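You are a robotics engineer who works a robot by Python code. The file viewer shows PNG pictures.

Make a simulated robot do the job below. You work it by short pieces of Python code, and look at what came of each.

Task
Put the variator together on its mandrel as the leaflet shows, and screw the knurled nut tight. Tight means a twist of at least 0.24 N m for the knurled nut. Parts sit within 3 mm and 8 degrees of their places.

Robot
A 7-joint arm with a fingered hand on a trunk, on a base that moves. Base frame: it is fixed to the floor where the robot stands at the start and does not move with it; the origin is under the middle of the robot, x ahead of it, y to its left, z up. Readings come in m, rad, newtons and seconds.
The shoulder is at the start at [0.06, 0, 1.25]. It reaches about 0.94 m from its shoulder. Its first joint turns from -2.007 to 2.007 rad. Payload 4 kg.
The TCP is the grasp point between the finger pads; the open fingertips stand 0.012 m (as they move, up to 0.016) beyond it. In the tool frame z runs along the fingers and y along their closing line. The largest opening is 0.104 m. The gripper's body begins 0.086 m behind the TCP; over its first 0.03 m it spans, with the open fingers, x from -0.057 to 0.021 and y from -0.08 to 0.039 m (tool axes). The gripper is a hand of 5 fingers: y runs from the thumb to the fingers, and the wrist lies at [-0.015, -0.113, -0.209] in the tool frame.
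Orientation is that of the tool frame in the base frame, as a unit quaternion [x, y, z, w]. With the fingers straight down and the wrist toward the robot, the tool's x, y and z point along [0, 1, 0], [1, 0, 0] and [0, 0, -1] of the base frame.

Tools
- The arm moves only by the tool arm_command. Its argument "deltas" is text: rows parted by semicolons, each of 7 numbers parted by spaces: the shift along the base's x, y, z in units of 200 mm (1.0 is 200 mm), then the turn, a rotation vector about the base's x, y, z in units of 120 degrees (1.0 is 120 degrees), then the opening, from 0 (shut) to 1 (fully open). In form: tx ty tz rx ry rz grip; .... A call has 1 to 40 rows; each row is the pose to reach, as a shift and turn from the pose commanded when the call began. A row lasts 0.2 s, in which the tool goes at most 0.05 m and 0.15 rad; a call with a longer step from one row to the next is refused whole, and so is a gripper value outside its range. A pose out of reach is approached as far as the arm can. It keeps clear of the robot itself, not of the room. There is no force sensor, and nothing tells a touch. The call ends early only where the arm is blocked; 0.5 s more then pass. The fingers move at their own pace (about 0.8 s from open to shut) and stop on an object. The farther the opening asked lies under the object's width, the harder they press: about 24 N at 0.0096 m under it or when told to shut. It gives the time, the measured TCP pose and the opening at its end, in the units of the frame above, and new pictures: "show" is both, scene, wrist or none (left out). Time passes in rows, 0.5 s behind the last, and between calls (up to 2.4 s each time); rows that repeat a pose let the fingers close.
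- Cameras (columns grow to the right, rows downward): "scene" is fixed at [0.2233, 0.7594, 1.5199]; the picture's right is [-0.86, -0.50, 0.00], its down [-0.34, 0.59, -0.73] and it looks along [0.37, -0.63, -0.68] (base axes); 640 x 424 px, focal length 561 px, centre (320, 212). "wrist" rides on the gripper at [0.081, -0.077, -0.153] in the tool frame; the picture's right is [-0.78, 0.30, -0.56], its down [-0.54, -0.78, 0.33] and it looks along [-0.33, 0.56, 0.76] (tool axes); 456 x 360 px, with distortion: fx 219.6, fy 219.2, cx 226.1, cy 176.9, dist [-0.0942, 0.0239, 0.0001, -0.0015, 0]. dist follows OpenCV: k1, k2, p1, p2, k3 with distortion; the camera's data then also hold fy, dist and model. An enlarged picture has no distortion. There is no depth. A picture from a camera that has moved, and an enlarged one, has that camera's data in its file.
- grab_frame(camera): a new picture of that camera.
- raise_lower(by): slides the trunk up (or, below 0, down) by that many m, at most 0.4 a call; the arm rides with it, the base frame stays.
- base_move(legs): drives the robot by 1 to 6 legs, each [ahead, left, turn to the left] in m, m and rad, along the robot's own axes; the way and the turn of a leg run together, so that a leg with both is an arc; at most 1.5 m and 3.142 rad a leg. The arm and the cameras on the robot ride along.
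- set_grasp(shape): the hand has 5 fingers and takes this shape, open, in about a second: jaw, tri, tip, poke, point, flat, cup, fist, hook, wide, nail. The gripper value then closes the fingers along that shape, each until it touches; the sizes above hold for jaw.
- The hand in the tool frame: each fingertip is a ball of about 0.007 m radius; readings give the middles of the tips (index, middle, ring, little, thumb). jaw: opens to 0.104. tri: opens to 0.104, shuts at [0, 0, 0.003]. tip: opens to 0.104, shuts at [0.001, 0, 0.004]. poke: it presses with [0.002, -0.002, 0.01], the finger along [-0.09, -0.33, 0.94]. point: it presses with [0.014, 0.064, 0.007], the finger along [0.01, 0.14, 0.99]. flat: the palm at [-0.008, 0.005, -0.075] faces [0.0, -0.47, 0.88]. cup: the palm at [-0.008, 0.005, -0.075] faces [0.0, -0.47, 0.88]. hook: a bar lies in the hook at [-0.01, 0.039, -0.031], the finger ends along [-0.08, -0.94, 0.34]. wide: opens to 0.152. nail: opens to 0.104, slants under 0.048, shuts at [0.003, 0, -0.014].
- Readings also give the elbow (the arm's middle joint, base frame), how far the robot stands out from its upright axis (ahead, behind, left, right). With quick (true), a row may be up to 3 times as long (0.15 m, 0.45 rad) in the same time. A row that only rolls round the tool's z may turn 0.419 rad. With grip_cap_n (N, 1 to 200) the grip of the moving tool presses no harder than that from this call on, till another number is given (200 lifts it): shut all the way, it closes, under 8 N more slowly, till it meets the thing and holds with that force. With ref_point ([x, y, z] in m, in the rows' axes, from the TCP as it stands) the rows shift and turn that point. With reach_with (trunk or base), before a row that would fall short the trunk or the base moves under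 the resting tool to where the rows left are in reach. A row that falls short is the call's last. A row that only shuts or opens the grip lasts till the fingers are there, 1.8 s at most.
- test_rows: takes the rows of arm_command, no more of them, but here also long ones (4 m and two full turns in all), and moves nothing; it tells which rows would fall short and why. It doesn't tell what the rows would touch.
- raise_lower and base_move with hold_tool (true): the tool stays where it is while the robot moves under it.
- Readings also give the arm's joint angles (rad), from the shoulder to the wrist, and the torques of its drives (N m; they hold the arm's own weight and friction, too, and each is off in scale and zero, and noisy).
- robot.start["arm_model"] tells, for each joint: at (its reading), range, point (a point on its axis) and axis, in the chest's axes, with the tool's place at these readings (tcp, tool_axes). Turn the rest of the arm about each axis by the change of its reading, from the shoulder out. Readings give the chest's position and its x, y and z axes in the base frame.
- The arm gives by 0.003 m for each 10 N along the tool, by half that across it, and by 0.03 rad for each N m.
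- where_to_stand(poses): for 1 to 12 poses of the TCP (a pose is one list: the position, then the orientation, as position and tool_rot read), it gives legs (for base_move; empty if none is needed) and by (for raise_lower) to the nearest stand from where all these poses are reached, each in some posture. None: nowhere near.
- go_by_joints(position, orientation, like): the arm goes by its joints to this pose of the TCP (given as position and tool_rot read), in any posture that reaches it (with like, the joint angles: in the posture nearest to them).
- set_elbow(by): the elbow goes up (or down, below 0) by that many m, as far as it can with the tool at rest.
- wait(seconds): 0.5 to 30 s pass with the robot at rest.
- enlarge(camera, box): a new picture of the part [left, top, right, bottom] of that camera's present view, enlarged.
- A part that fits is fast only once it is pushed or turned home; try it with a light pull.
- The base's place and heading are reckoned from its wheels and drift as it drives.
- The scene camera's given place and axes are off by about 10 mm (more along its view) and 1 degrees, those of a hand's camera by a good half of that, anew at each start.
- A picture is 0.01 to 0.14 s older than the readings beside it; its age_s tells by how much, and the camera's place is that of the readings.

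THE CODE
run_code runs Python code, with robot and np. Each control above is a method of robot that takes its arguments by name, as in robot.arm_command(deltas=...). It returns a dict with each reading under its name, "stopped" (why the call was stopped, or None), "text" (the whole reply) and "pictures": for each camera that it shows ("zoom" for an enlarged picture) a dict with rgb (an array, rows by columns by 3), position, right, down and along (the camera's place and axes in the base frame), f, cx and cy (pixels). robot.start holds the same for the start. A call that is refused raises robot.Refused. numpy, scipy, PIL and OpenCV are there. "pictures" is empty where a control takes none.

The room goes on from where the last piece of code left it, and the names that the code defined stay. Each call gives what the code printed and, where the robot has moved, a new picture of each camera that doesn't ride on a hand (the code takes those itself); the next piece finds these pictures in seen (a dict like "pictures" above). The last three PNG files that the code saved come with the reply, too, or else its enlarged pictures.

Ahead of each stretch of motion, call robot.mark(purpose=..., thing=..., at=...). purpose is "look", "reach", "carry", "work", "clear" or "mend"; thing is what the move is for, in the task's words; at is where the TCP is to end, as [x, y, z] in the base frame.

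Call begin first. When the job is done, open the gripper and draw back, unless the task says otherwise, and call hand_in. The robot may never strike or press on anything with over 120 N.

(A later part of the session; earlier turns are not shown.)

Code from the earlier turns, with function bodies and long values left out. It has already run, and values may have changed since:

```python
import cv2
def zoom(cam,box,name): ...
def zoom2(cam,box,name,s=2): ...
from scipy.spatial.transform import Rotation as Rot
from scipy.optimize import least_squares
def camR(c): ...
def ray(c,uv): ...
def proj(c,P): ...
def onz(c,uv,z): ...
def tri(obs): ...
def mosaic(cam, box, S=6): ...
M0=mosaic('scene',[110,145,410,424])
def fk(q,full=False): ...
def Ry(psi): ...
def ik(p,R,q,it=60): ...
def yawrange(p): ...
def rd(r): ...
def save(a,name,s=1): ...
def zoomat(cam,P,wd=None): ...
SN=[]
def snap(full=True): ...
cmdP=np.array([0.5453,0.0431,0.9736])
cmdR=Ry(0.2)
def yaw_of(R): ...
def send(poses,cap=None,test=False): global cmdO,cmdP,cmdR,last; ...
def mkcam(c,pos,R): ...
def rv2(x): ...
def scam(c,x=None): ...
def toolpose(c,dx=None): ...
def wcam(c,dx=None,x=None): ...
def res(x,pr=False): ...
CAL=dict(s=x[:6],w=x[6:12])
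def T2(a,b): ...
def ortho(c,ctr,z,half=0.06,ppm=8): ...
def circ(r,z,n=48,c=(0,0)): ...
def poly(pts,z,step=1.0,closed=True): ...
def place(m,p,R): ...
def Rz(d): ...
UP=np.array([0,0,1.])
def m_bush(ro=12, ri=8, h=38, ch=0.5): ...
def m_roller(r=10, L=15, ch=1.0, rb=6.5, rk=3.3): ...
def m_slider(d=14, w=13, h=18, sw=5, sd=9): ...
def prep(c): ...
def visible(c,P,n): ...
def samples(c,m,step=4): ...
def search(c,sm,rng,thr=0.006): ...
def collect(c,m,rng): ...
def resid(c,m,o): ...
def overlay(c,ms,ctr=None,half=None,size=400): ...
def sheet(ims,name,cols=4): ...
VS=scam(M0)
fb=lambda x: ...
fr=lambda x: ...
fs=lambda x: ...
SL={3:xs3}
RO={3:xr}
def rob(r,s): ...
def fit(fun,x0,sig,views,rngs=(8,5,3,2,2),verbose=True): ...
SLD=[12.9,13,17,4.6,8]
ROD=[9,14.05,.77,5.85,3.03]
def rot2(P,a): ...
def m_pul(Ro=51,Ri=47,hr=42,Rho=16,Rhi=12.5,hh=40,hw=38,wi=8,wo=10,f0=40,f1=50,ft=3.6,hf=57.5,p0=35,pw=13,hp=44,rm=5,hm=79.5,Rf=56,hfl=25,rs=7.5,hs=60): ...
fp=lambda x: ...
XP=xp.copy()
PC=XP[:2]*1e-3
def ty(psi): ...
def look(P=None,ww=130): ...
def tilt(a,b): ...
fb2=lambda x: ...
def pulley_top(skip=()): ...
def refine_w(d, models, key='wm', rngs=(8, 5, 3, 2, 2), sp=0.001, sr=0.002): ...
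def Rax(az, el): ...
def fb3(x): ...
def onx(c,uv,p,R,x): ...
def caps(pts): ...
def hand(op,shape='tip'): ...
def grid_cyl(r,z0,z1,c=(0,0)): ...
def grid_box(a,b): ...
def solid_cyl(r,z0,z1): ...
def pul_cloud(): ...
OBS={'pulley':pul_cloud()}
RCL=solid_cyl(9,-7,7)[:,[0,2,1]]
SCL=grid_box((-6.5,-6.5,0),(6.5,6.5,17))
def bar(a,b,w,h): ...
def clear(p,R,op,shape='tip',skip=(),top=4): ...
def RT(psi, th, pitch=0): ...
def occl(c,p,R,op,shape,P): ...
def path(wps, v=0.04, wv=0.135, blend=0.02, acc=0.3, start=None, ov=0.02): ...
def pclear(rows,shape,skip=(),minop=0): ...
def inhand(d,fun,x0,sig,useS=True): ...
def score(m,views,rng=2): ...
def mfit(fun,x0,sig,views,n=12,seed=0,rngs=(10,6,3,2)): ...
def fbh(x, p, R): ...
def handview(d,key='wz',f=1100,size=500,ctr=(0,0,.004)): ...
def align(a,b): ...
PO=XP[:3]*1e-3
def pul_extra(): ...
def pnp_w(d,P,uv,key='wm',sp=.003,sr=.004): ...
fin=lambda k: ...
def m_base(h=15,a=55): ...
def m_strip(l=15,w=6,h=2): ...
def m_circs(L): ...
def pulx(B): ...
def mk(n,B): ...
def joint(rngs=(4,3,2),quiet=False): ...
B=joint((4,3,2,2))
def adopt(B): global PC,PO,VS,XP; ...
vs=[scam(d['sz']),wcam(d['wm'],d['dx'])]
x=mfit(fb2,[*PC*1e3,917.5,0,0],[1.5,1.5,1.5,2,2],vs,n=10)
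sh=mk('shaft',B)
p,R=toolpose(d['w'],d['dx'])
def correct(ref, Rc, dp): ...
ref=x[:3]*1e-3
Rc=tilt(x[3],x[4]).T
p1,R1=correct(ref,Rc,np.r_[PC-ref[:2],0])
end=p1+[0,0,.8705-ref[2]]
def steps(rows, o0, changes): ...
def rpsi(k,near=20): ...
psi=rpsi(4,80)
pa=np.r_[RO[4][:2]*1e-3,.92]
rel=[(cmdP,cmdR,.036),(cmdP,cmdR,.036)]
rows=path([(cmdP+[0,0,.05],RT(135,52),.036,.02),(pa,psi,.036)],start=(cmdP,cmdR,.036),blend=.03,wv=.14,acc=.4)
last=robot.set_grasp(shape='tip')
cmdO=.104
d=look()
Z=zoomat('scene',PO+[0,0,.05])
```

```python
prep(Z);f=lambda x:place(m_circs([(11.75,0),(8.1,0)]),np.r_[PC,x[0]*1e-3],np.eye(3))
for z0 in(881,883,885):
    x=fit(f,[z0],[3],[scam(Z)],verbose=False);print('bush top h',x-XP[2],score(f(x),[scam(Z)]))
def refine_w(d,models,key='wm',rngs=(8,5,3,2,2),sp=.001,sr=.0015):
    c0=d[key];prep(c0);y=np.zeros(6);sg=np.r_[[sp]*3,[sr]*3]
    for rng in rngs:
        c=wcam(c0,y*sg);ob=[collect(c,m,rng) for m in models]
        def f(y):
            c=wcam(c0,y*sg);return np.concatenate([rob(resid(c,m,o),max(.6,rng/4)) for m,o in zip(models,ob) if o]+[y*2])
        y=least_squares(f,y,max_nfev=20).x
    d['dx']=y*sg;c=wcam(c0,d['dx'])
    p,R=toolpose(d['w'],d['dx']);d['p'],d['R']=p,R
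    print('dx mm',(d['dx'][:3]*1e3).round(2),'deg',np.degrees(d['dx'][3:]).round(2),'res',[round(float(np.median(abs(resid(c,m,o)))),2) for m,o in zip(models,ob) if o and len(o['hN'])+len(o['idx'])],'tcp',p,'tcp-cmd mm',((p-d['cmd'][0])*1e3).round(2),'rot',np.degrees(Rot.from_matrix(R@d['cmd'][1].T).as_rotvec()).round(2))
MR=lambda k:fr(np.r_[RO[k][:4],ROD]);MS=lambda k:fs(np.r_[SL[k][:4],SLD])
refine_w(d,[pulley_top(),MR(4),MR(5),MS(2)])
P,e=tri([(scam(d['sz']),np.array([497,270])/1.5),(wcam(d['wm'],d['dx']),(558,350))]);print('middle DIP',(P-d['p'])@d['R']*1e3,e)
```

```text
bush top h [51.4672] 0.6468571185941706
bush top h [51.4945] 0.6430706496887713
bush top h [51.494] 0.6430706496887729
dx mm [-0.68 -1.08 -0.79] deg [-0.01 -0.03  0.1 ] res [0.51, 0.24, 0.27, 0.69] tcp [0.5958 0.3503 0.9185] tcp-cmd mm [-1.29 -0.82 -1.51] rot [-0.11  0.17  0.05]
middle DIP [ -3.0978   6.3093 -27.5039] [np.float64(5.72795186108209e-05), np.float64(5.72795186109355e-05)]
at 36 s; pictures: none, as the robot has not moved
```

```python
HELD=None
def hand(op,shape='tip'):
    t=op*500+7;H={}
    H['thumb']=caps([(0,-t,3,7.2),(0,-t-11+.15*max(t-15,0),-18,9),(0,-38-.28*max(t-17,0),-48,11),(0,-35,-85,15)])
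    fing=lambda x,xm:caps([(x,t,3.5,7.2),(x,t+9-.18*max(t-15,0),-10,8.5),(x*.7+xm*.3,32+.5*(t-15),-33,9.5),(xm,30,-79,9.5)])
    curl=lambda x,dz:caps([(x-3,30,-79+dz,9.5),(x,21,-39+dz,9.5),(x,-4,-42+dz,8.5),(x,-7,-58+dz,7.2)])
    H['index']=fing(1 if shape=='tip' else 9,8)
    H['middle']=caps([(-11,30,-79,9.5),(-10,31,-34,9.5),(-10,6.3,-27.5,8.5),(-8.6,-2.8,-43,7.2)]) if shape=='tip' else fing(-9,-11)
    H['ring']=curl(-26,-1);H['little']=curl(-41,-7)
    H['palm']=np.concatenate([caps([(x,25,-85,14),(x*.7-4,-45,-125,18)]) for x in(8,-8,-25,-44)])
    H['wrist']=caps([(-15,-60,-140,32),(-15,-113,-209,50)])
    H['cam']=np.array([[85,-84,-163,24.]])
    if HELD is not None:H['held']=HELD
    return H
def er(az): return np.array([np.cos(np.radians(az)),np.sin(np.radians(az)),0])
def tx(psi): return er(psi+90)
BIAS=np.array([-.0008,-.0006,-.001])
def roller_grasp(k,psi): return RO[k][:3]*1e-3+[0,0,.0072]-.001*tx(psi)-BIAS
def roller_hover(az,psi): return PO+er(az)*.026+[0,0,.051+.0072]-.001*tx(psi)-BIAS
g=roller_grasp(4,psi)
rows=steps(path([(g+[0,0,.02],psi,None),(g,psi,None,.012)],v=.025),.104,{0:.022})
print(len(rows),pclear(rows,'tip',skip=['r4']))
send(rows+[(g,Ry(psi),0.)],cap=12);print(last['fingertips'])
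d=look();save(d['wz']['rgb'],'a.png',1.5);save(d['sz']['rgb'],'b.png')
```

```text
6 ((3.5, 'index', 'bar1'), 5)
rows 7 t 39.0 stop None p [0.5973 0.352  0.8499] err mm [-1.6  0.5  0.5] rot err deg [-0.09  0.24 -0.03] yaw 79.7 op 0.0153
[[0.0011, 0.0102, 0.0027], [-0.0082, -0.0034, -0.0562], [-0.0254, -0.0068, -0.0629], [-0.0359, -0.0076, -0.0681], [-0.0006, -0.0134, 0.0015]]
at 39 s; pictures: scene, a.png, b.png
```

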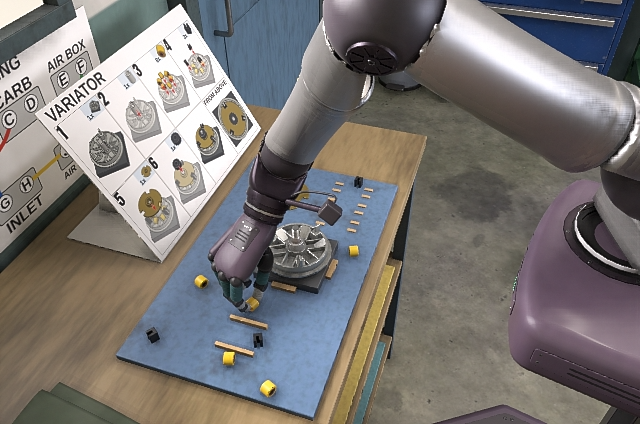

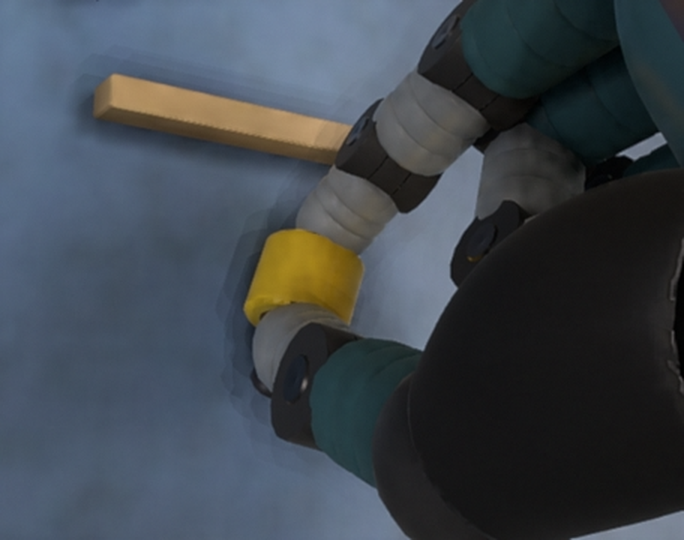

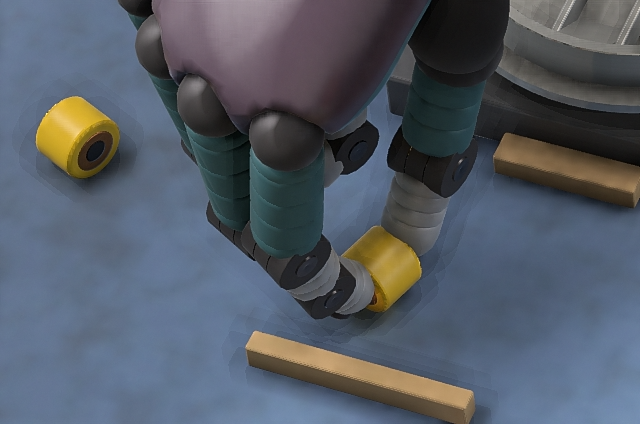

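```python
def handmask(c,d,shape='tip',front=None):
    pass
def frh(x): # roller: centre, azimuth of local x, tilt of axis
    return place(m_roller(*ROD),x[:3]*1e-3,Rz(x[3])@rv2([np.radians(x[4]),0,0]))
def ymask(c):
    if 'ym' not in c:
        hsv=cv2.cvtColor(cv2.GaussianBlur(c['rgb'],(0,0),.8),cv2.COLOR_RGB2HSV)
        y=((hsv[...,0]>17)&(hsv[...,0]<34)&(hsv[...,1]>140)).astype(np.uint8)
        c['ym']=y;c['mask']=~cv2.dilate(y,np.ones((11,11),np.uint8)).astype(bool)
    return c
vs=[ymask(scam(d['sz'])),ymask(wcam(d['wz']))]
x=mfit(frh,np.r_[RO[4][:4],0],[1,1,1,3,3],vs,n=5);p,R=toolpose(d['w']);print(x,p,d['st']['p'],(x[:3]*1e-3-p)@R*1e3)
x1=mfit(frh,np.r_[RO[4][:4],0],[1,1,.1,3,3],vs[:1],n=5);print(x1)
sheet([overlay(c,frh(x),size=500) for c in vs],'a.png',2)
```

```text
score 0.30
[597.2234 351.1049 841.883   -9.3729   3.5476] [0.5982 0.352  0.8487] [0.5973 0.352  0.8499] [ 0.8109 -1.0619  6.7872]
   score 0.44
[597.2856 350.7462 841.2273  -7.3619  -1.1502]
at 39 s; pictures: a.png
```

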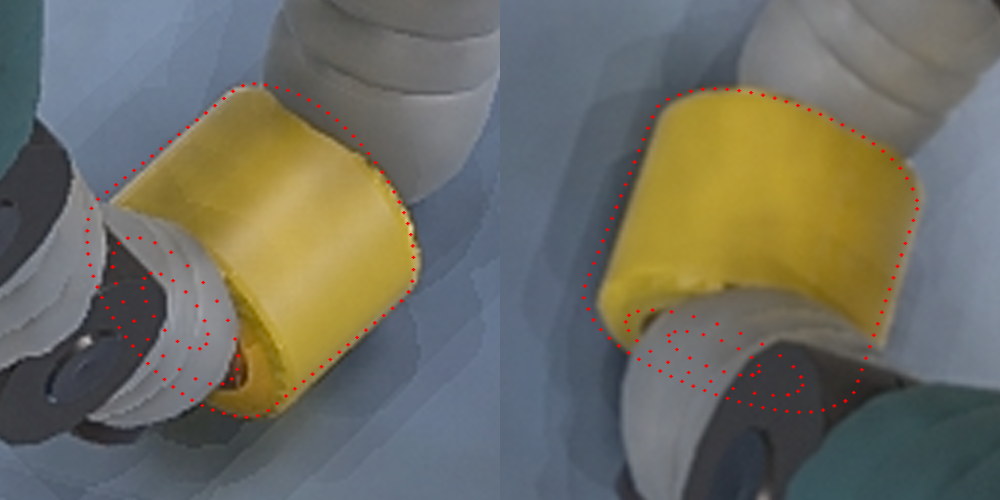

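```python
def hand_occ(d,shape='tip'):
    T=d['st']['tips']*1e3;p,R=toolpose(d['w'],d.get('dx'));S=[]
    x,t,z=T[4];t=-t;S.append(caps([(x,-t,z,7.3),(x,-t-11+.15*max(t-15,0),z-21,10.5),(0,-38-.28*max(t-17,0),-48,11),(0,-35,-80,16)]))
    for i,xm in((0,8),(1,-11)):
        if i==1 and shape=='tip':S.append(caps([(-11,30,-79,9.5),(-10,28,-35,10),(-10,2,-34,10),(*T[1],7.2)]));continue
        x,t,z=T[i];S.append(caps([(x,t,z,7.3),(x,t+10-.2*max(t-13,0),z-12,10),(x*.7+xm*.3,32+.5*(t-15),-33,11),(xm,30,-79,10)]))
    for x,dz in((-26,-1),(-41,-7)):S.append(caps([(x-3,30,-79+dz,9.5),(x,21,-39+dz,9.5),(x,-4,-44+dz,8.5)]))
    S+=[caps([(x,25,-85,14),(x*.7-4,-45,-125,18)]) for x in(8,-8,-25,-44)]
    S=np.concatenate(S);return np.c_[S[:,:3]@R.T*1e-3+p,S[:,3]*1e-3+.0004]
def hidden(c,P):
    S=c.get('occ')
    if S is None:return np.zeros(len(P),bool)
    D=c['position']-P;L=np.linalg.norm(D,axis=1);D=D/L[:,None];V=S[None,:,:3]-P[:,None]
    t=np.clip((V*D[:,None]).sum(2),0,L[:,None]-.03)
    return (np.linalg.norm(V-t[...,None]*D[:,None],axis=2)<S[:,3]).any(1)
def samples(c,m,step=4):
    out=[];P3=[]
    if m['hull'] is not None:
        uv=proj(c,m['hull']);hi=cv2.convexHull(uv.astype(np.float32),returnPoints=False)[:,0];H=uv[hi];H3=m['hull'][hi];ctr=H.mean(0)
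        D=np.roll(H,-1,0)-H;D3=np.roll(H3,-1,0)-H3;L=np.linalg.norm(D,axis=1)+1e-12;S=np.r_[0,np.cumsum(L)]
        for s in np.arange(step/2,S[-1],step):
            i=np.searchsorted(S,s)-1;f=(s-S[i])/L[i];p=H[i]+D[i]*f;n=np.array([D[i,1],-D[i,0]])/L[i]
            if n@(p-ctr)<0:n=-n
            out.append((-1,0,p,n));P3.append(H3[i]+D3[i]*f)
    for k,(P,nn) in enumerate(m['curves']):
        if not visible(c,P,nn):continue
        uv=proj(c,P);T=np.gradient(uv,axis=0);T/=np.linalg.norm(T,axis=1,keepdims=True)+1e-12
        for i in range(len(P)): out.append((k,i,uv[i],np.array([T[i,1],-T[i,0]])));P3.append(P[i])
    if c.get('occ') is not None and out:
        h=hidden(c,np.array(P3));out=[o for o,q in zip(out,h) if not q]
    return out
def score(m,views,rng=2):
    s=n=0
    for c in views:
        sm=samples(c,m)
        if not sm:continue
        E,N,ok=search(c,sm,rng);U=np.array([q[2] for q in sm]);s+=np.sum(ok*np.exp(-((E-U)**2).sum(1)/1.5));n+=len(sm)
    return s/(n+5)
def views(d,shape='tip'):
    o=hand_occ(d,shape);a=scam(d['sz']);b=wcam(d['wz'],d.get('dx'));a['occ']=b['occ']=o;return [a,b]
def ov(c,m,ctr,mm=22,size=500):
    hf=mm*1e-3*c['f']/((np.array(ctr)-c['position'])@c['along'])
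    try:return overlay(c,m,ctr=ctr,half=hf,size=size)
    except Exception: return overlay({k:v for k,v in c.items() if k!='occ'},m,ctr=ctr,half=hf,size=size)
vs=views(d)
x=mfit(frh,np.r_[RO[4][:4],0],[1,1,1,3,3],vs,n=8,rngs=(6,4,2,2));p,R=toolpose(d['w']);print(x,(x[:3]*1e-3-p)@R*1e3)
sheet([ov(c,frh(x),x[:3]*1e-3) for c in vs],'a.png',2)
```

```text
score 0.59
[596.3181 351.8105 843.0489  -8.0467  -2.1693] [ 1.8302 -0.5306  5.6229]
at 39 s; pictures: a.png
```

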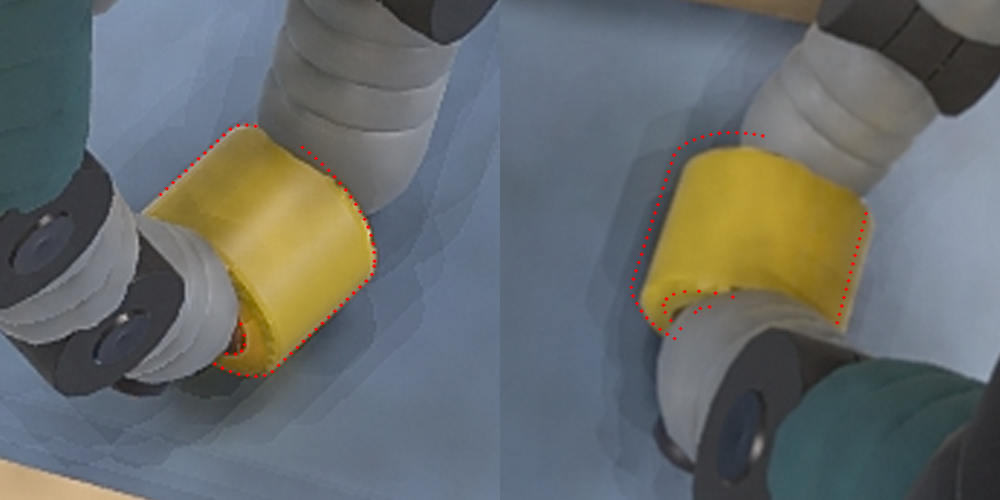

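```python
def roller_in_hand(d,x0=(1,0,7.5,0,0)):
    p,R=toolpose(d['w'],d.get('dx'));T=d['st']['tips']*1e3;ym=(T[0,1]+T[4,1])/2
    f=lambda x:place(m_roller(*ROD),p+R@x[:3]*1e-3,R@rv2(np.radians([x[4],0,x[3]])))
    c=views(d)[1];x=mfit(f,[x0[0],ym,*x0[2:]],[1.5,.2,1.5,3,3],[c],n=8,rngs=(6,4,2,2))
    return x,ov(c,f(x),p+R@x[:3]*1e-3)
x,im=roller_in_hand(d);print(x);save(im,'a.png')
```

```text
score 0.64
[ 3.1201 -1.4053 11.1118  3.199  12.9814]
at 39 s; pictures: a.png
```

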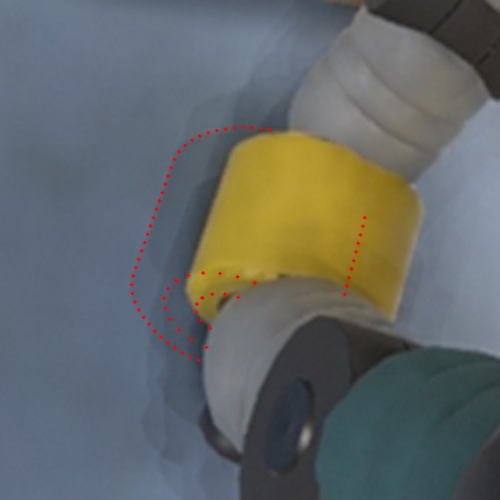

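```python
def yel(c):
    c=dict(c);a=c['rgb'].astype(np.float32)+8
    y=((np.minimum(a[...,0],a[...,1]*1.25)-a[...,2])/a.max(2)).clip(0.1,.65)
    y=cv2.GaussianBlur(y,(0,0),.8);c['_f']=np.dstack([y,y,y])*.5;c['thr']=.025;c.pop('mask',None);return c
_search=search
def search(c,sm,rng,thr=0.006): return _search(c,sm,rng,c.get('thr',thr))
def m_roller2(): 
    m=m_roller(*ROD);m['curves']=[];return m
def roller_in_hand(d,x0=(1,0,7.5,0,0)):
    p,R=toolpose(d['w'],d.get('dx'));T=d['st']['tips']*1e3;ym=(T[0,1]+T[4,1])/2
    f=lambda x:place(m_roller2(),p+R@x[:3]*1e-3,R@rv2(np.radians([x[4],0,x[3]])))
    c=yel(views(d)[1]);x=mfit(f,[x0[0],ym,*x0[2:]],[1.5,.2,1.5,2,2],[c],n=6,rngs=(10,6,3,2))
    return x,ov(c,f(x),p+R@x[:3]*1e-3)
x,im=roller_in_hand(d);print(x);save(im,'a.png')
```

```text
score 0.64
[-0.0232 -0.5671  7.3309 -1.1446 -2.2489]
at 39 s; pictures: a.png
```

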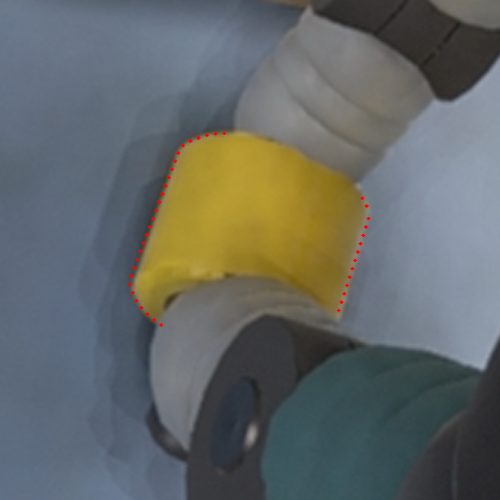

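```python
robot.mark(purpose='carry',thing='variator roller',at=(PO+er(341.45)*.026+[0,0,.052]).tolist())
send(path([(cmdP+[0,0,.02],None,0,.008),(cmdP+[.008,-.022,.058],77,0,.02)],blend=.015));print(last['fingertips'])
d=look();x,im=roller_in_hand(d);print(x);save(im,'a.png')
```

```text
rows 6 t 41.0 stop None p [0.605  0.3313 0.9077] err mm [-1.9  1.8  0.3] rot err deg [-0.1   0.13  0.03] yaw 77.0 op 0.0154
[[0.0011, 0.0102, 0.0027], [-0.0076, -0.0009, -0.059], [-0.0246, -0.0047, -0.0647], [-0.0375, -0.0043, -0.0704], [-0.0006, -0.0134, 0.0015]]
   score 0.52
[ 0.591  -1.4706  4.8284 -1.0727 -0.2592]
at 41 s; pictures: scene, a.png
```

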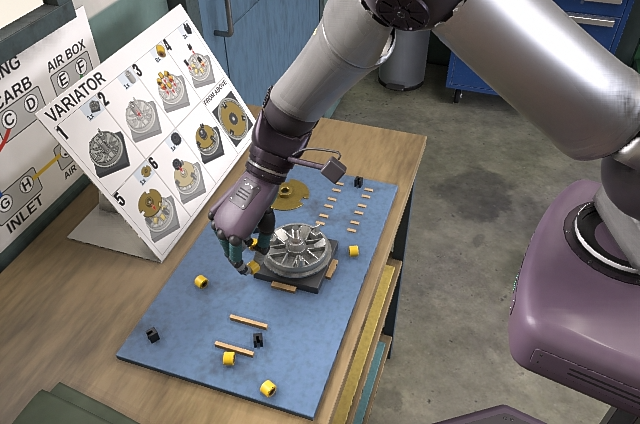

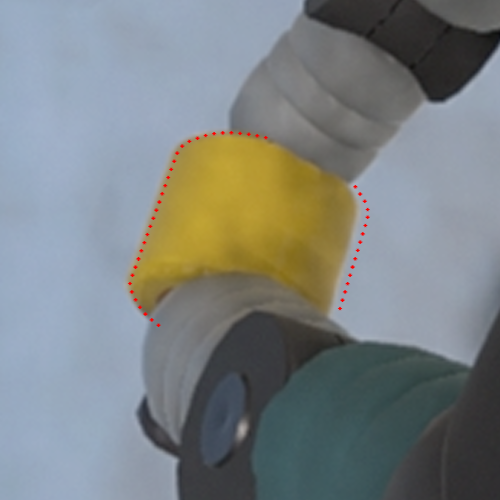

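```python
def yel(c):
    c=dict(c);a=c['rgb'].astype(np.float32)
    y=cv2.GaussianBlur(((a[...,0]+a[...,1])/2-a[...,2])/255,(0,0),.8).clip(-.05,1)
    lum=cv2.GaussianBlur(a.mean(2)/255,(0,0),12)+.15
    y=y/lum*.5;c['_f']=np.dstack([y,y,y])*.58;c['thr']=.012;c.pop('mask',None);return c
ims=[]
for q in SN[-2:]:
    x,im=roller_in_hand(q);print(x);ims.append(im)
    c=yel(views(q)[1]);c['rgb']=(c['_f']*600+40).clip(0,255).astype(np.uint8);ims.append(handview({'wz':c},f=2000))
sheet(ims,'a.png',2)
```

```text
score 0.74
[ 0.0027 -0.8644  6.8619 -1.2827  3.9007]
   score 0.67
[-0.0725 -0.5799  7.3413 -1.705  -3.2659]
at 41 s; pictures: a.png
```

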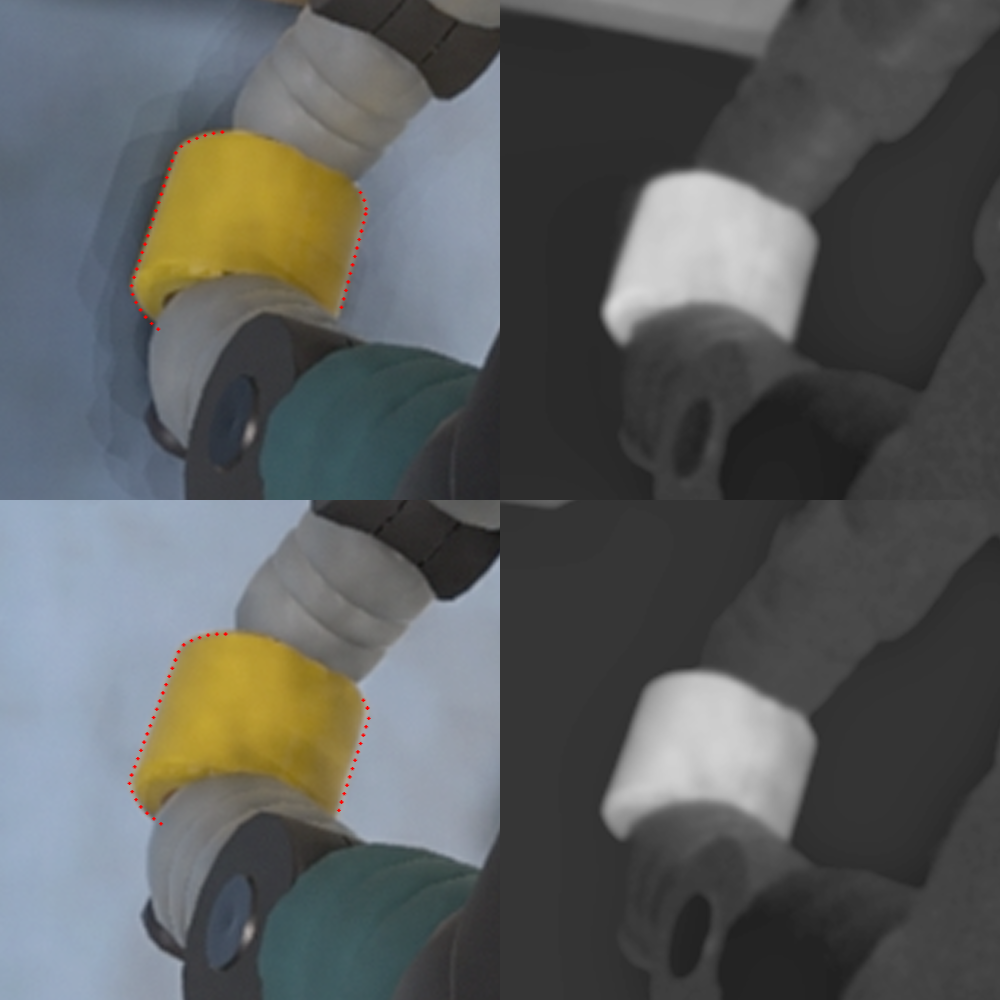

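```python
def chan(az): return az-41.45+XP[3]+30
def held_roller(h): 
    a=np.array([(h[0]+6*np.cos(t),h[1]+y,h[2]+6*np.sin(t),3.) for t in np.linspace(0,6.28,13) for y in(-4,0,4)]);return a
def pul_models(d,shape='tip'):
    m=pulley_top();cs=list(m['curves']);cs.pop(3) # hub bore's edge now lies by the bush
    bt=place(m_circs([(11.75,51.5)]),PO,np.eye(3))
    return [dict(hull=None,curves=cs+bt['curves'])]
def refine_pul(d,shape='tip',extra=(),occ=None,models=None):
    o=hand_occ(d,shape)
    if occ is not None:o=np.r_[o,occ]
    d['wm']['occ']=o
    refine_w(d,(pul_models(d) if models is None else models)+list(extra),rngs=(6,4,3,2,2))
def sph(p,R,H): return np.c_[H[:,:3]@R.T*1e-3+p,H[:,3]*1e-3]
def measure_roller(az,h,name='a.png'):
    d=look(PO+er(az)*.02+[0,0,.05]);p,R=toolpose(d['w'])
    occ=np.array([[*(p+R@np.array(h)*1e-3),.0115]]+[[*(PO+er(a)*.026+[0,0,.038]),.0115] for a in PLACED])
    refine_pul(d,occ=occ);p,R=d['p'],d['R']
    f=lambda x:place(m_roller2(),p+R@x[:3]*1e-3,R@rv2(np.radians([x[4],0,x[3]])))
    vs=[yel(c) for c in views(d)];T=d['st']['tips']*1e3
    x=mfit(f,[h[0],(T[0,1]+T[4,1])/2+.4,h[2],0,0],[1.2,.5,1.2,2,2],vs,n=6,rngs=(8,5,3,2))
    c=p+R@x[:3]*1e-3;ax=(R@rv2(np.radians([x[4],0,x[3]])))[:,1];v=(c-PO)*1e3
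    dyaw=(np.degrees(np.arctan2(ax[1],ax[0]))-(az+90)+90)%180-90
    print('in hand',x.round(2),'radial %.2f tang %.2f h %.2f yaw err %.1f tilt %.1f'%(v@er(az),v@er(az+90),v[2],dyaw,np.degrees(ax[2])))
    cw=wcam(d['wm'],d['dx'])
    sheet([ov(q,[f(x)]+pul_models(d),c,30,600) for q in vs],name,2)
    return c,dyaw,x
PLACED=[]
az=chan(341.45);psi=az+90-360;h=np.array([0,-.8,7.])
BIAS=np.array([-.001,0,-.0005])
t=PO+er(az)*.026+[0,0,.051]-Ry(psi)@h*1e-3-BIAS
HELD=held_roller(h)
rows=path([(t+[.004,.03,.03],73,0),(t+[0,0,.022],psi,0),(t,psi,0,.012)],v=.025,blend=.015)
print(len(rows),[clear(p,R,.01,'tip',['r4'],1)[0] for p,R,o in rows])
```

```text
8 [(34.3, 'thumb', 'pulley'), (28.3, 'held', 'pulley'), (25.3, 'held', 'pulley'), (16.3, 'thumb', 'pulley'), (11.4, 'thumb', 'pulley'), (10.8, 'index', 'pulley'), (4.6, 'index', 'pulley'), (2.4, 'index', 'pulley')]
at 41 s; pictures: none, as the robot has not moved
```

```python
send(rows)
c,dyaw,xh=measure_roller(az,h)
```

```text
rows 8 t 43.3 stop None p [0.611  0.2288 0.8879] err mm [-2.2  0.1 -2.7] rot err deg [-0.11  0.02 -0.09] yaw 71.4 op 0.0154
dx mm [-0.3  -0.53  1.18] deg [ 0.   -0.03  0.03] res [0.53] tcp [0.6111 0.2286 0.8884] tcp-cmd mm [-2.13 -0.1  -2.21] rot [-0.21 -0.01  0.05]
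   score 0.64
in hand [-0.13 -0.58  7.35 -1.02  3.78] radial 25.09 tang -0.26 h 48.94 yaw err 1.1 tilt -4.0
at 43 s; pictures: scene, a.png
```

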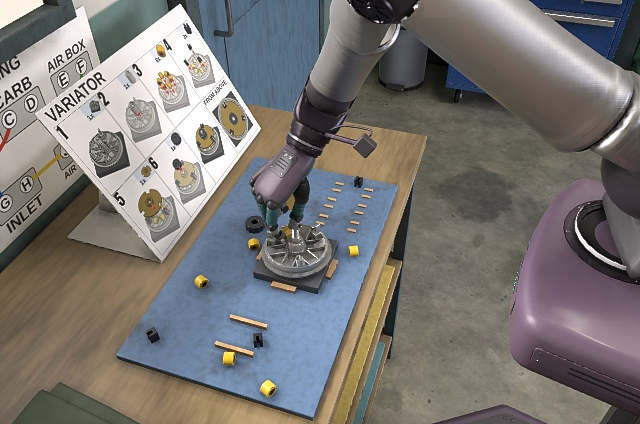

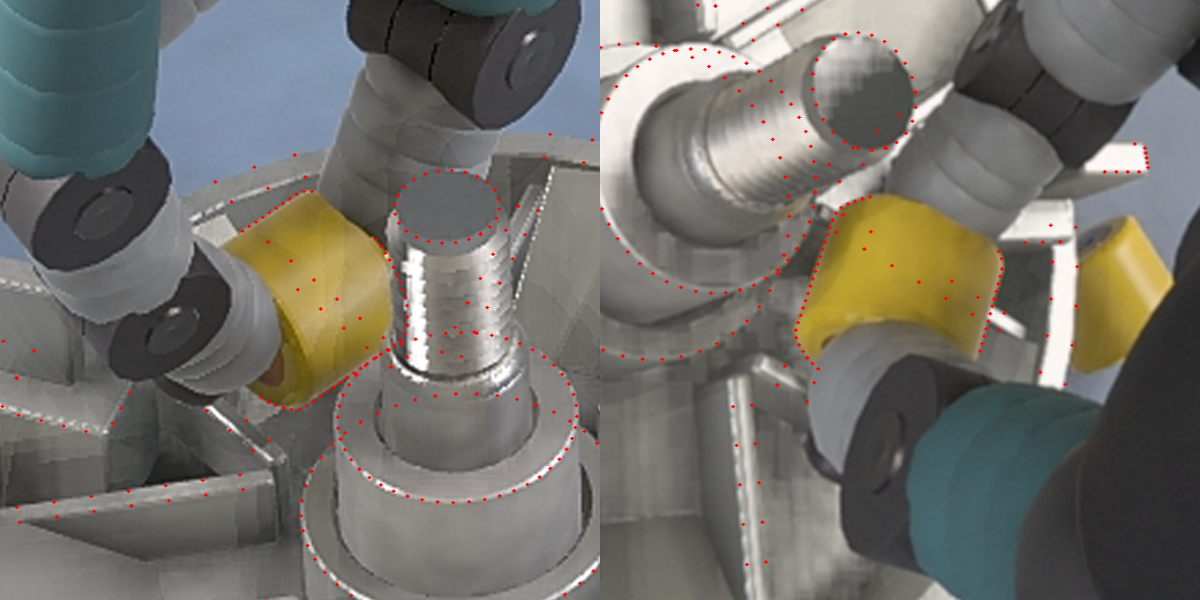

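```python
def put_roller(az,c,dyaw,hh=44.0,rho=25.8):
    tgt=PO+er(az)*rho*1e-3+[0,0,hh*1e-3]
    p1,R1=correct(c,Rz(-dyaw*.5),tgt-c)
    mid=(cmdP+p1)/2;mid[:2]=p1[:2]
    robot.mark(purpose='carry',thing='variator roller',at=p1.tolist())
    send([(mid,R1,0),(p1,R1,0),(p1,R1,0),(p1,R1,0),(p1,R1,.018)])
    print(last['fingertips'])
put_roller(az,c,dyaw);HELD=None
Z=zoomat('scene',PO+[0,0,.05]);W=zoomat('wrist',rd(last)['p'],130)
sheet([cv2.resize(Z['rgb'][:,50:-53],(760,600),interpolation=cv2.INTER_CUBIC),cv2.resize(W['rgb'],(760,600),interpolation=cv2.INTER_CUBIC)],'a.png',2)
```

```text
rows 5 t 44.6 stop None p [0.6122 0.2264 0.8841] err mm [-1.8 -2.3 -1.5] rot err deg [-0.21  0.15 -0.03] yaw 70.9 op 0.0171
[[0.0006, 0.0126, 0.0026], [-0.0076, -0.0009, -0.059], [-0.0246, -0.0063, -0.0648], [-0.0375, -0.0043, -0.0704], [0.0004, -0.0142, 0.0018]]
at 45 s; pictures: scene, a.png
```

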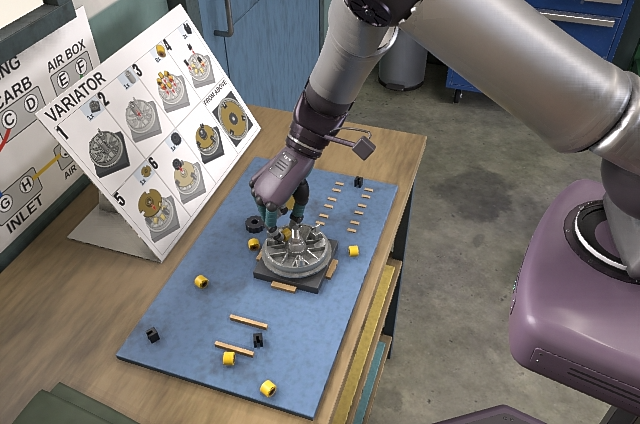

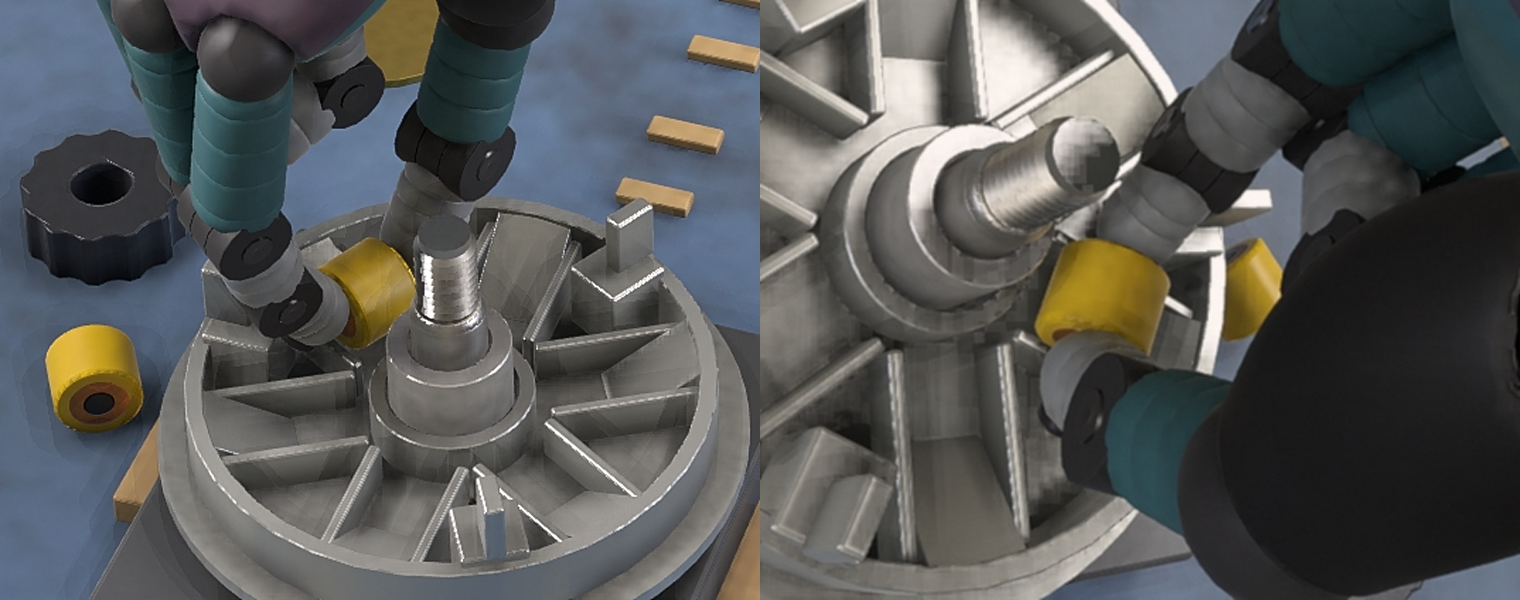

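```python
c,dyaw,xh=measure_roller(az,h)
```

```text
dx mm [-0.08 -0.33 -0.11] deg [-0.   -0.02  0.02] res [0.51] tcp [0.6127 0.228  0.8842] tcp-cmd mm [-1.31 -0.72 -1.46] rot [-0.31  0.08  0.14]
   score 0.72
in hand [-0.29 -0.77  7.75 -1.16 -0.64] radial 26.94 tang -0.56 h 44.35 yaw err 0.8 tilt 0.3
at 45 s; pictures: a.png
```

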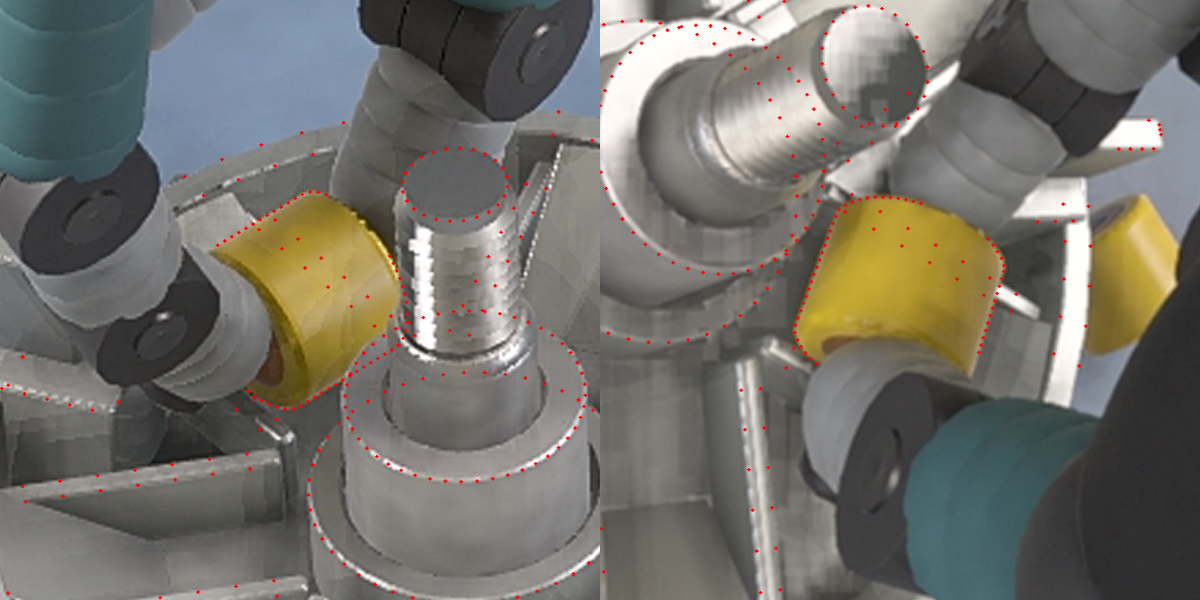

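```python
BIAS=np.array([-.0012,-.0003,-.001])
def gapof(r): 
    T=np.array(r['fingertips']);return T[0,1]-T[4,1]-.014
def pclear(rows,shape,skip=(),minop=0,dop=0):
    c=[(clear(p,R,max(o-dop,minop),shape,skip,1)[0],i) for i,(p,R,o) in enumerate(rows)];return min(c)
def roller_grasp(k,psi): return RO[k][:3]*1e-3+[0,0,.0068]-BIAS
def add_placed(az,k):
    PLACED.append(az);OBS.pop('r%d'%k,None);OBS['p%d'%k]=rot2(RCL+[26,0,38],az)+XP[:3]
def go_pick_roller(k,psi,via=(),pre=(),op=.027,dry=False):
    g=roller_grasp(k,psi);up=cmdP+[0,0,.036]
    rows=path([(up,None,None,.015)]+list(via)+[(g+[0,0,.055],psi,None),(g,psi,None,.012)],v=.035,blend=.022,acc=.35)
    i=next(i for i,r in enumerate(rows) if r[0][2]>cmdP[2]+.02)
    rows=steps(rows,pre[-1][2] if pre else cmdO,{i:op})
    print(len(rows),[clear(p,R,o-.004,'tip',['r%d'%k],1)[0] for p,R,o in rows])
    if dry:return
    robot.mark(purpose='reach',thing='variator roller',at=g.tolist())
    send(list(pre)+rows+[(g,Ry(psi),op),(g,Ry(psi),0.)],cap=12);print(last['fingertips'])
robot.mark(purpose='clear',thing='variator roller',at=cmdP.tolist())
send([(cmdP,cmdR,.0225)]);print(last['fingertips'],gapof(last))
add_placed(az,4)
psi=rpsi(2,35)
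go_pick_roller(2,psi,via=[([.565,.195,.935],50,None)],dry=True)
Z=zoomat('scene',PO+[0,0,.05]);W=zoomat('wrist',rd(last)['p'],130)
def both(Z,W,name='a.png'): sheet([cv2.resize(Z['rgb'][:,50:-53],(760,600),interpolation=cv2.INTER_CUBIC),cv2.resize(W['rgb'],(760,600),interpolation=cv2.INTER_CUBIC)],name,2)
both(Z,W)
```

```text
rows 1 t 45.5 stop None p [0.6122 0.2262 0.8845] err mm [-1.8 -2.5 -1.1] rot err deg [-0.23  0.04 -0.03] yaw 70.9 op 0.0223
[[0.0008, 0.0141, 0.0036], [-0.0076, -0.0009, -0.059], [-0.0246, -0.0063, -0.0648], [-0.0375, -0.0043, -0.0704], [-0.0007, -0.0155, 0.0019]] 0.015600000000000001
13 [(0.6, 'index', 'pulley'), (8.4, 'index', 'pulley'), (14.3, 'index', 'pulley'), (7.5, 'index', 'pulley'), (11.2, 'index', 'pulley'), (22.9, 'index', 'pulley'), (25.4, 'index', 'pulley'), (25.2, 'index', 'pulley'), (19.5, 'index', 'pulley'), (13.2, 'index', 'pulley'), (8.2, 'index', 'pulley'), (3.1, 'index', 'pulley'), (0.9, 'index', 'pulley')]
at 46 s; pictures: scene, a.png
```

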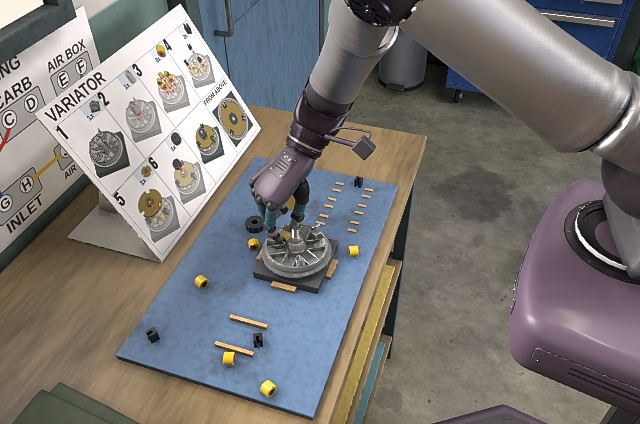

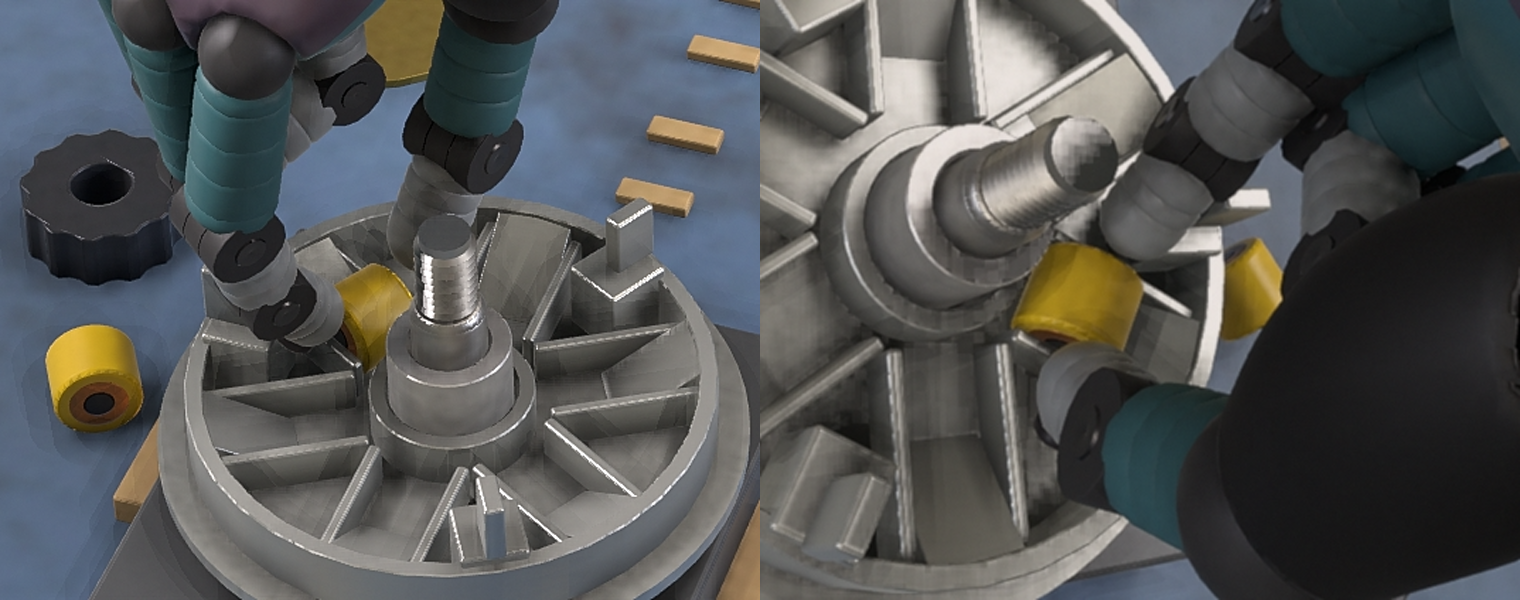

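```python
def go_pick_roller(k,psi,via=(),pre=(),op=.029,shift=0,dry=False):
    g=roller_grasp(k,psi)+shift*ty(psi);up=cmdP+[0,0,.04]
    rows=path([(up,None,None,.015)]+list(via)+[(g+[0,0,.055],psi,None),(g,psi,None,.012)],v=.035,blend=.022,acc=.35)
    i=next(i for i,r in enumerate(rows) if r[0][2]>cmdP[2]+.02)
    rows=steps(rows,pre[-1][2] if pre else cmdO,{i:op})
    print(len(rows),[clear(p,R,o-.0065,'tip',['r%d'%k],1)[0] for p,R,o in rows])
    if dry:return
    robot.mark(purpose='reach',thing='variator roller',at=g.tolist())
    send(list(pre)+rows+[(g,Ry(psi),op),(g,Ry(psi),0.)],cap=12);print(last['fingertips'])
go_pick_roller(2,psi,via=[([.570,.197,.938],50,None)],op=.028,shift=-.001)
d=look();xh,im=roller_in_hand(d);print(xh)
def check_rollers(Z=None):
    Z=Z or zoomat('scene',PO+[0,0,.04]);c=yel(scam(Z));ms=[]
    for a in PLACED:
        f=lambda x:place(m_roller2(),PO+(er(a)*x[0]+er(a+90)*x[1]+UP*x[2])*1e-3,Rz(a+x[3]))
        ms.append(f([26,0,38,0]))
    return overlay(scam(Z),ms,ctr=PO+[0,0,.04],half=210,size=800)
save(im,'a.png');save(check_rollers(),'b.png')
```

```text
13 [(1.1, 'index', 'pulley'), (8.9, 'index', 'pulley'), (16.1, 'index', 'pulley'), (11.6, 'index', 'pulley'), (13.1, 'index', 'pulley'), (21.4, 'index', 'pulley'), (25.8, 'index', 'pulley'), (26.7, 'index', 'pulley'), (21.3, 'index', 'pulley'), (14.8, 'index', 'pulley'), (9.8, 'index', 'pulley'), (4.7, 'index', 'pulley'), (2.4, 'index', 'pulley')]
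rows 15 t 50.2 stop None p [0.5132 0.1742 0.8469] err mm [-1.1 -0.4 -2.1] rot err deg [-0.2   0.1  -0.01] yaw 35.6 op 0.0077
[[0.0028, 0.0107, 0.005], [-0.0078, -0.004, -0.0536], [-0.0251, -0.0072, -0.0622], [-0.0356, -0.0085, -0.0684], [-0.0008, -0.0133, 0.003]]
   score 0.71
[ 0.5046 -1.1711  6.5993 -5.1233  1.0916]
at 50 s; pictures: scene, a.png, b.png
```

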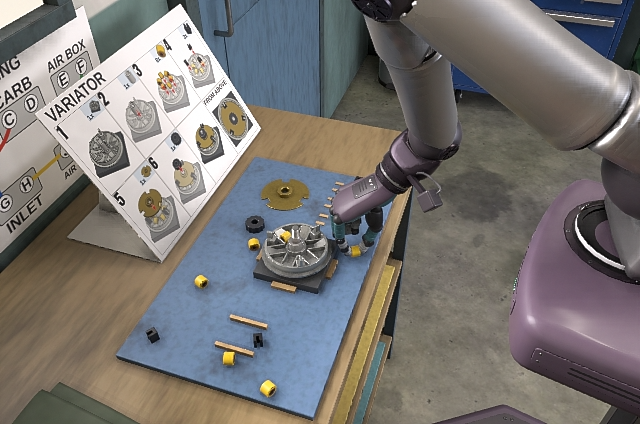

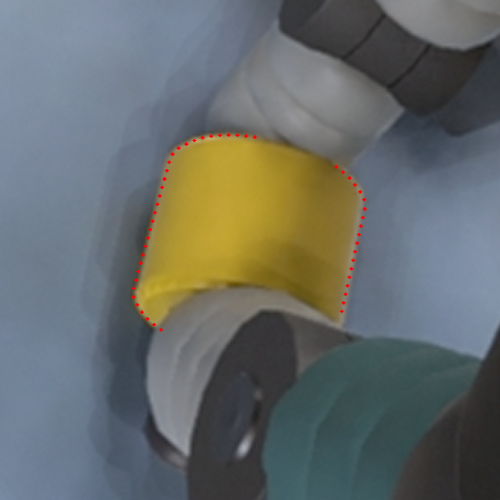

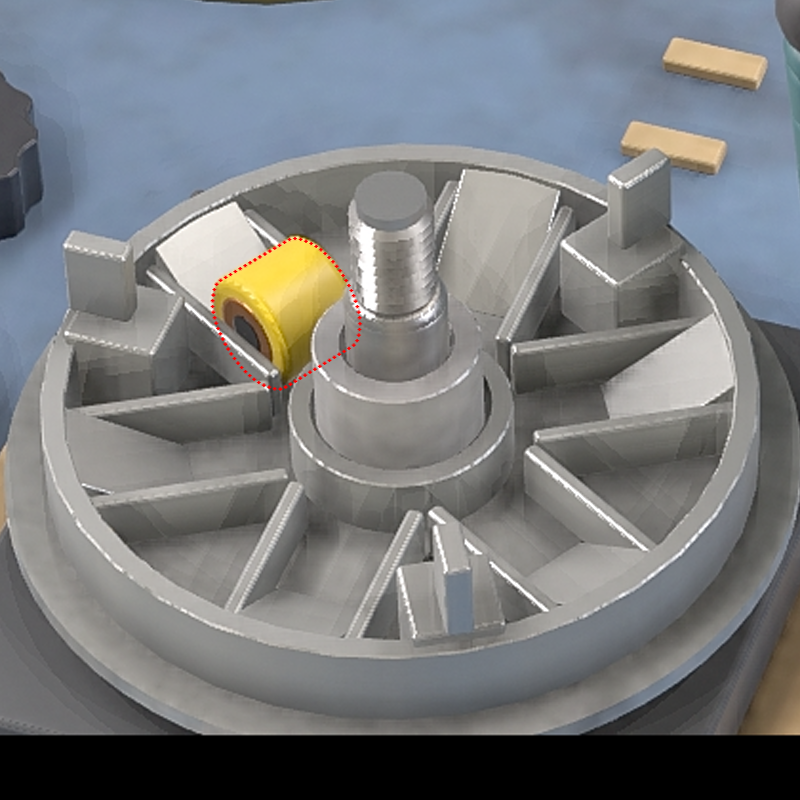

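```python
def carry_roller(k,az,psi,xh,via=(),dry=False,hh=.0505):
    global HELD
    h=xh[:3];psi=psi+np.clip(xh[3],-7,7)*.8
    t=PO+er(az)*.0258+[0,0,hh]-Ry(psi)@h*1e-3-BIAS
    HELD=held_roller(h);OBS.pop('r%d'%k,None)
    rows=path([(cmdP+[0,0,.016],None,0,.008),(cmdP+[0,0,.06],None,0,.025)]+list(via)+[(t+[0,0,.028],psi,0),(t,psi,0,.011)],v=.03,blend=.022,acc=.3)
    print(len(rows),[clear(p,R,.01,'tip',[],1)[0] for p,R,o in rows]);HELD=None
    if dry:return
    robot.mark(purpose='carry',thing='variator roller',at=(t-[0,0,.006]).tolist())
    send(rows);print(last['fingertips'])
    return measure_roller(az,h)
az=chan(161.45)
carry_roller(2,az,az-90,xh,dry=True)
```

```text
12 [(6.3, 'held', 'mat'), (12.0, 'index', 'pulley'), (17.5, 'index', 'pulley'), (29.1, 'index', 'pulley'), (30.1, 'index', 'pulley'), (24.9, 'held', 'pulley'), (19.7, 'index', 'pulley'), (14.5, 'index', 'pulley'), (11.2, 'held', 'pulley'), (9.0, 'held', 'pulley'), (5.2, 'held', 'bush'), (2.5, 'middle', 'pulley')]
at 50 s; pictures: none, as the robot has not moved
```

```python
c,dyaw,xh=carry_roller(2,az,az-90,xh)
```

```text
12 [(6.3, 'held', 'mat'), (12.0, 'index', 'pulley'), (17.5, 'index', 'pulley'), (29.1, 'index', 'pulley'), (30.1, 'index', 'pulley'), (24.9, 'held', 'pulley'), (19.7, 'index', 'pulley'), (14.5, 'index', 'pulley'), (11.2, 'held', 'pulley'), (9.0, 'held', 'pulley'), (5.2, 'held', 'bush'), (2.5, 'middle', 'pulley')]
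rows 12 t 53.1 stop None p [0.5642 0.2461 0.8886] err mm [-0.8  0.5 -1.6] rot err deg [-0.02 -0.11 -0.2 ] yaw 67.2 op 0.0076
[[0.0028, 0.0107, 0.005], [-0.0076, -0.0033, -0.0575], [-0.0256, -0.004, -0.0652], [-0.0368, -0.0056, -0.0703], [0.0023, -0.0125, 0.0031]]
dx mm [-0.27 -0.51 -0.42] deg [-0.01 -0.    0.01] res [0.59] tcp [0.5647 0.2458 0.8892] tcp-cmd mm [-0.35  0.25 -0.97] rot [ 0.01 -0.07 -0.2 ]
   score 0.72
in hand [ 1.88 -1.43  5.86 -1.39 -0.74] radial 26.55 tang -0.64 h 51.27 yaw err -2.9 tilt 0.8
at 53 s; pictures: scene, a.png
```

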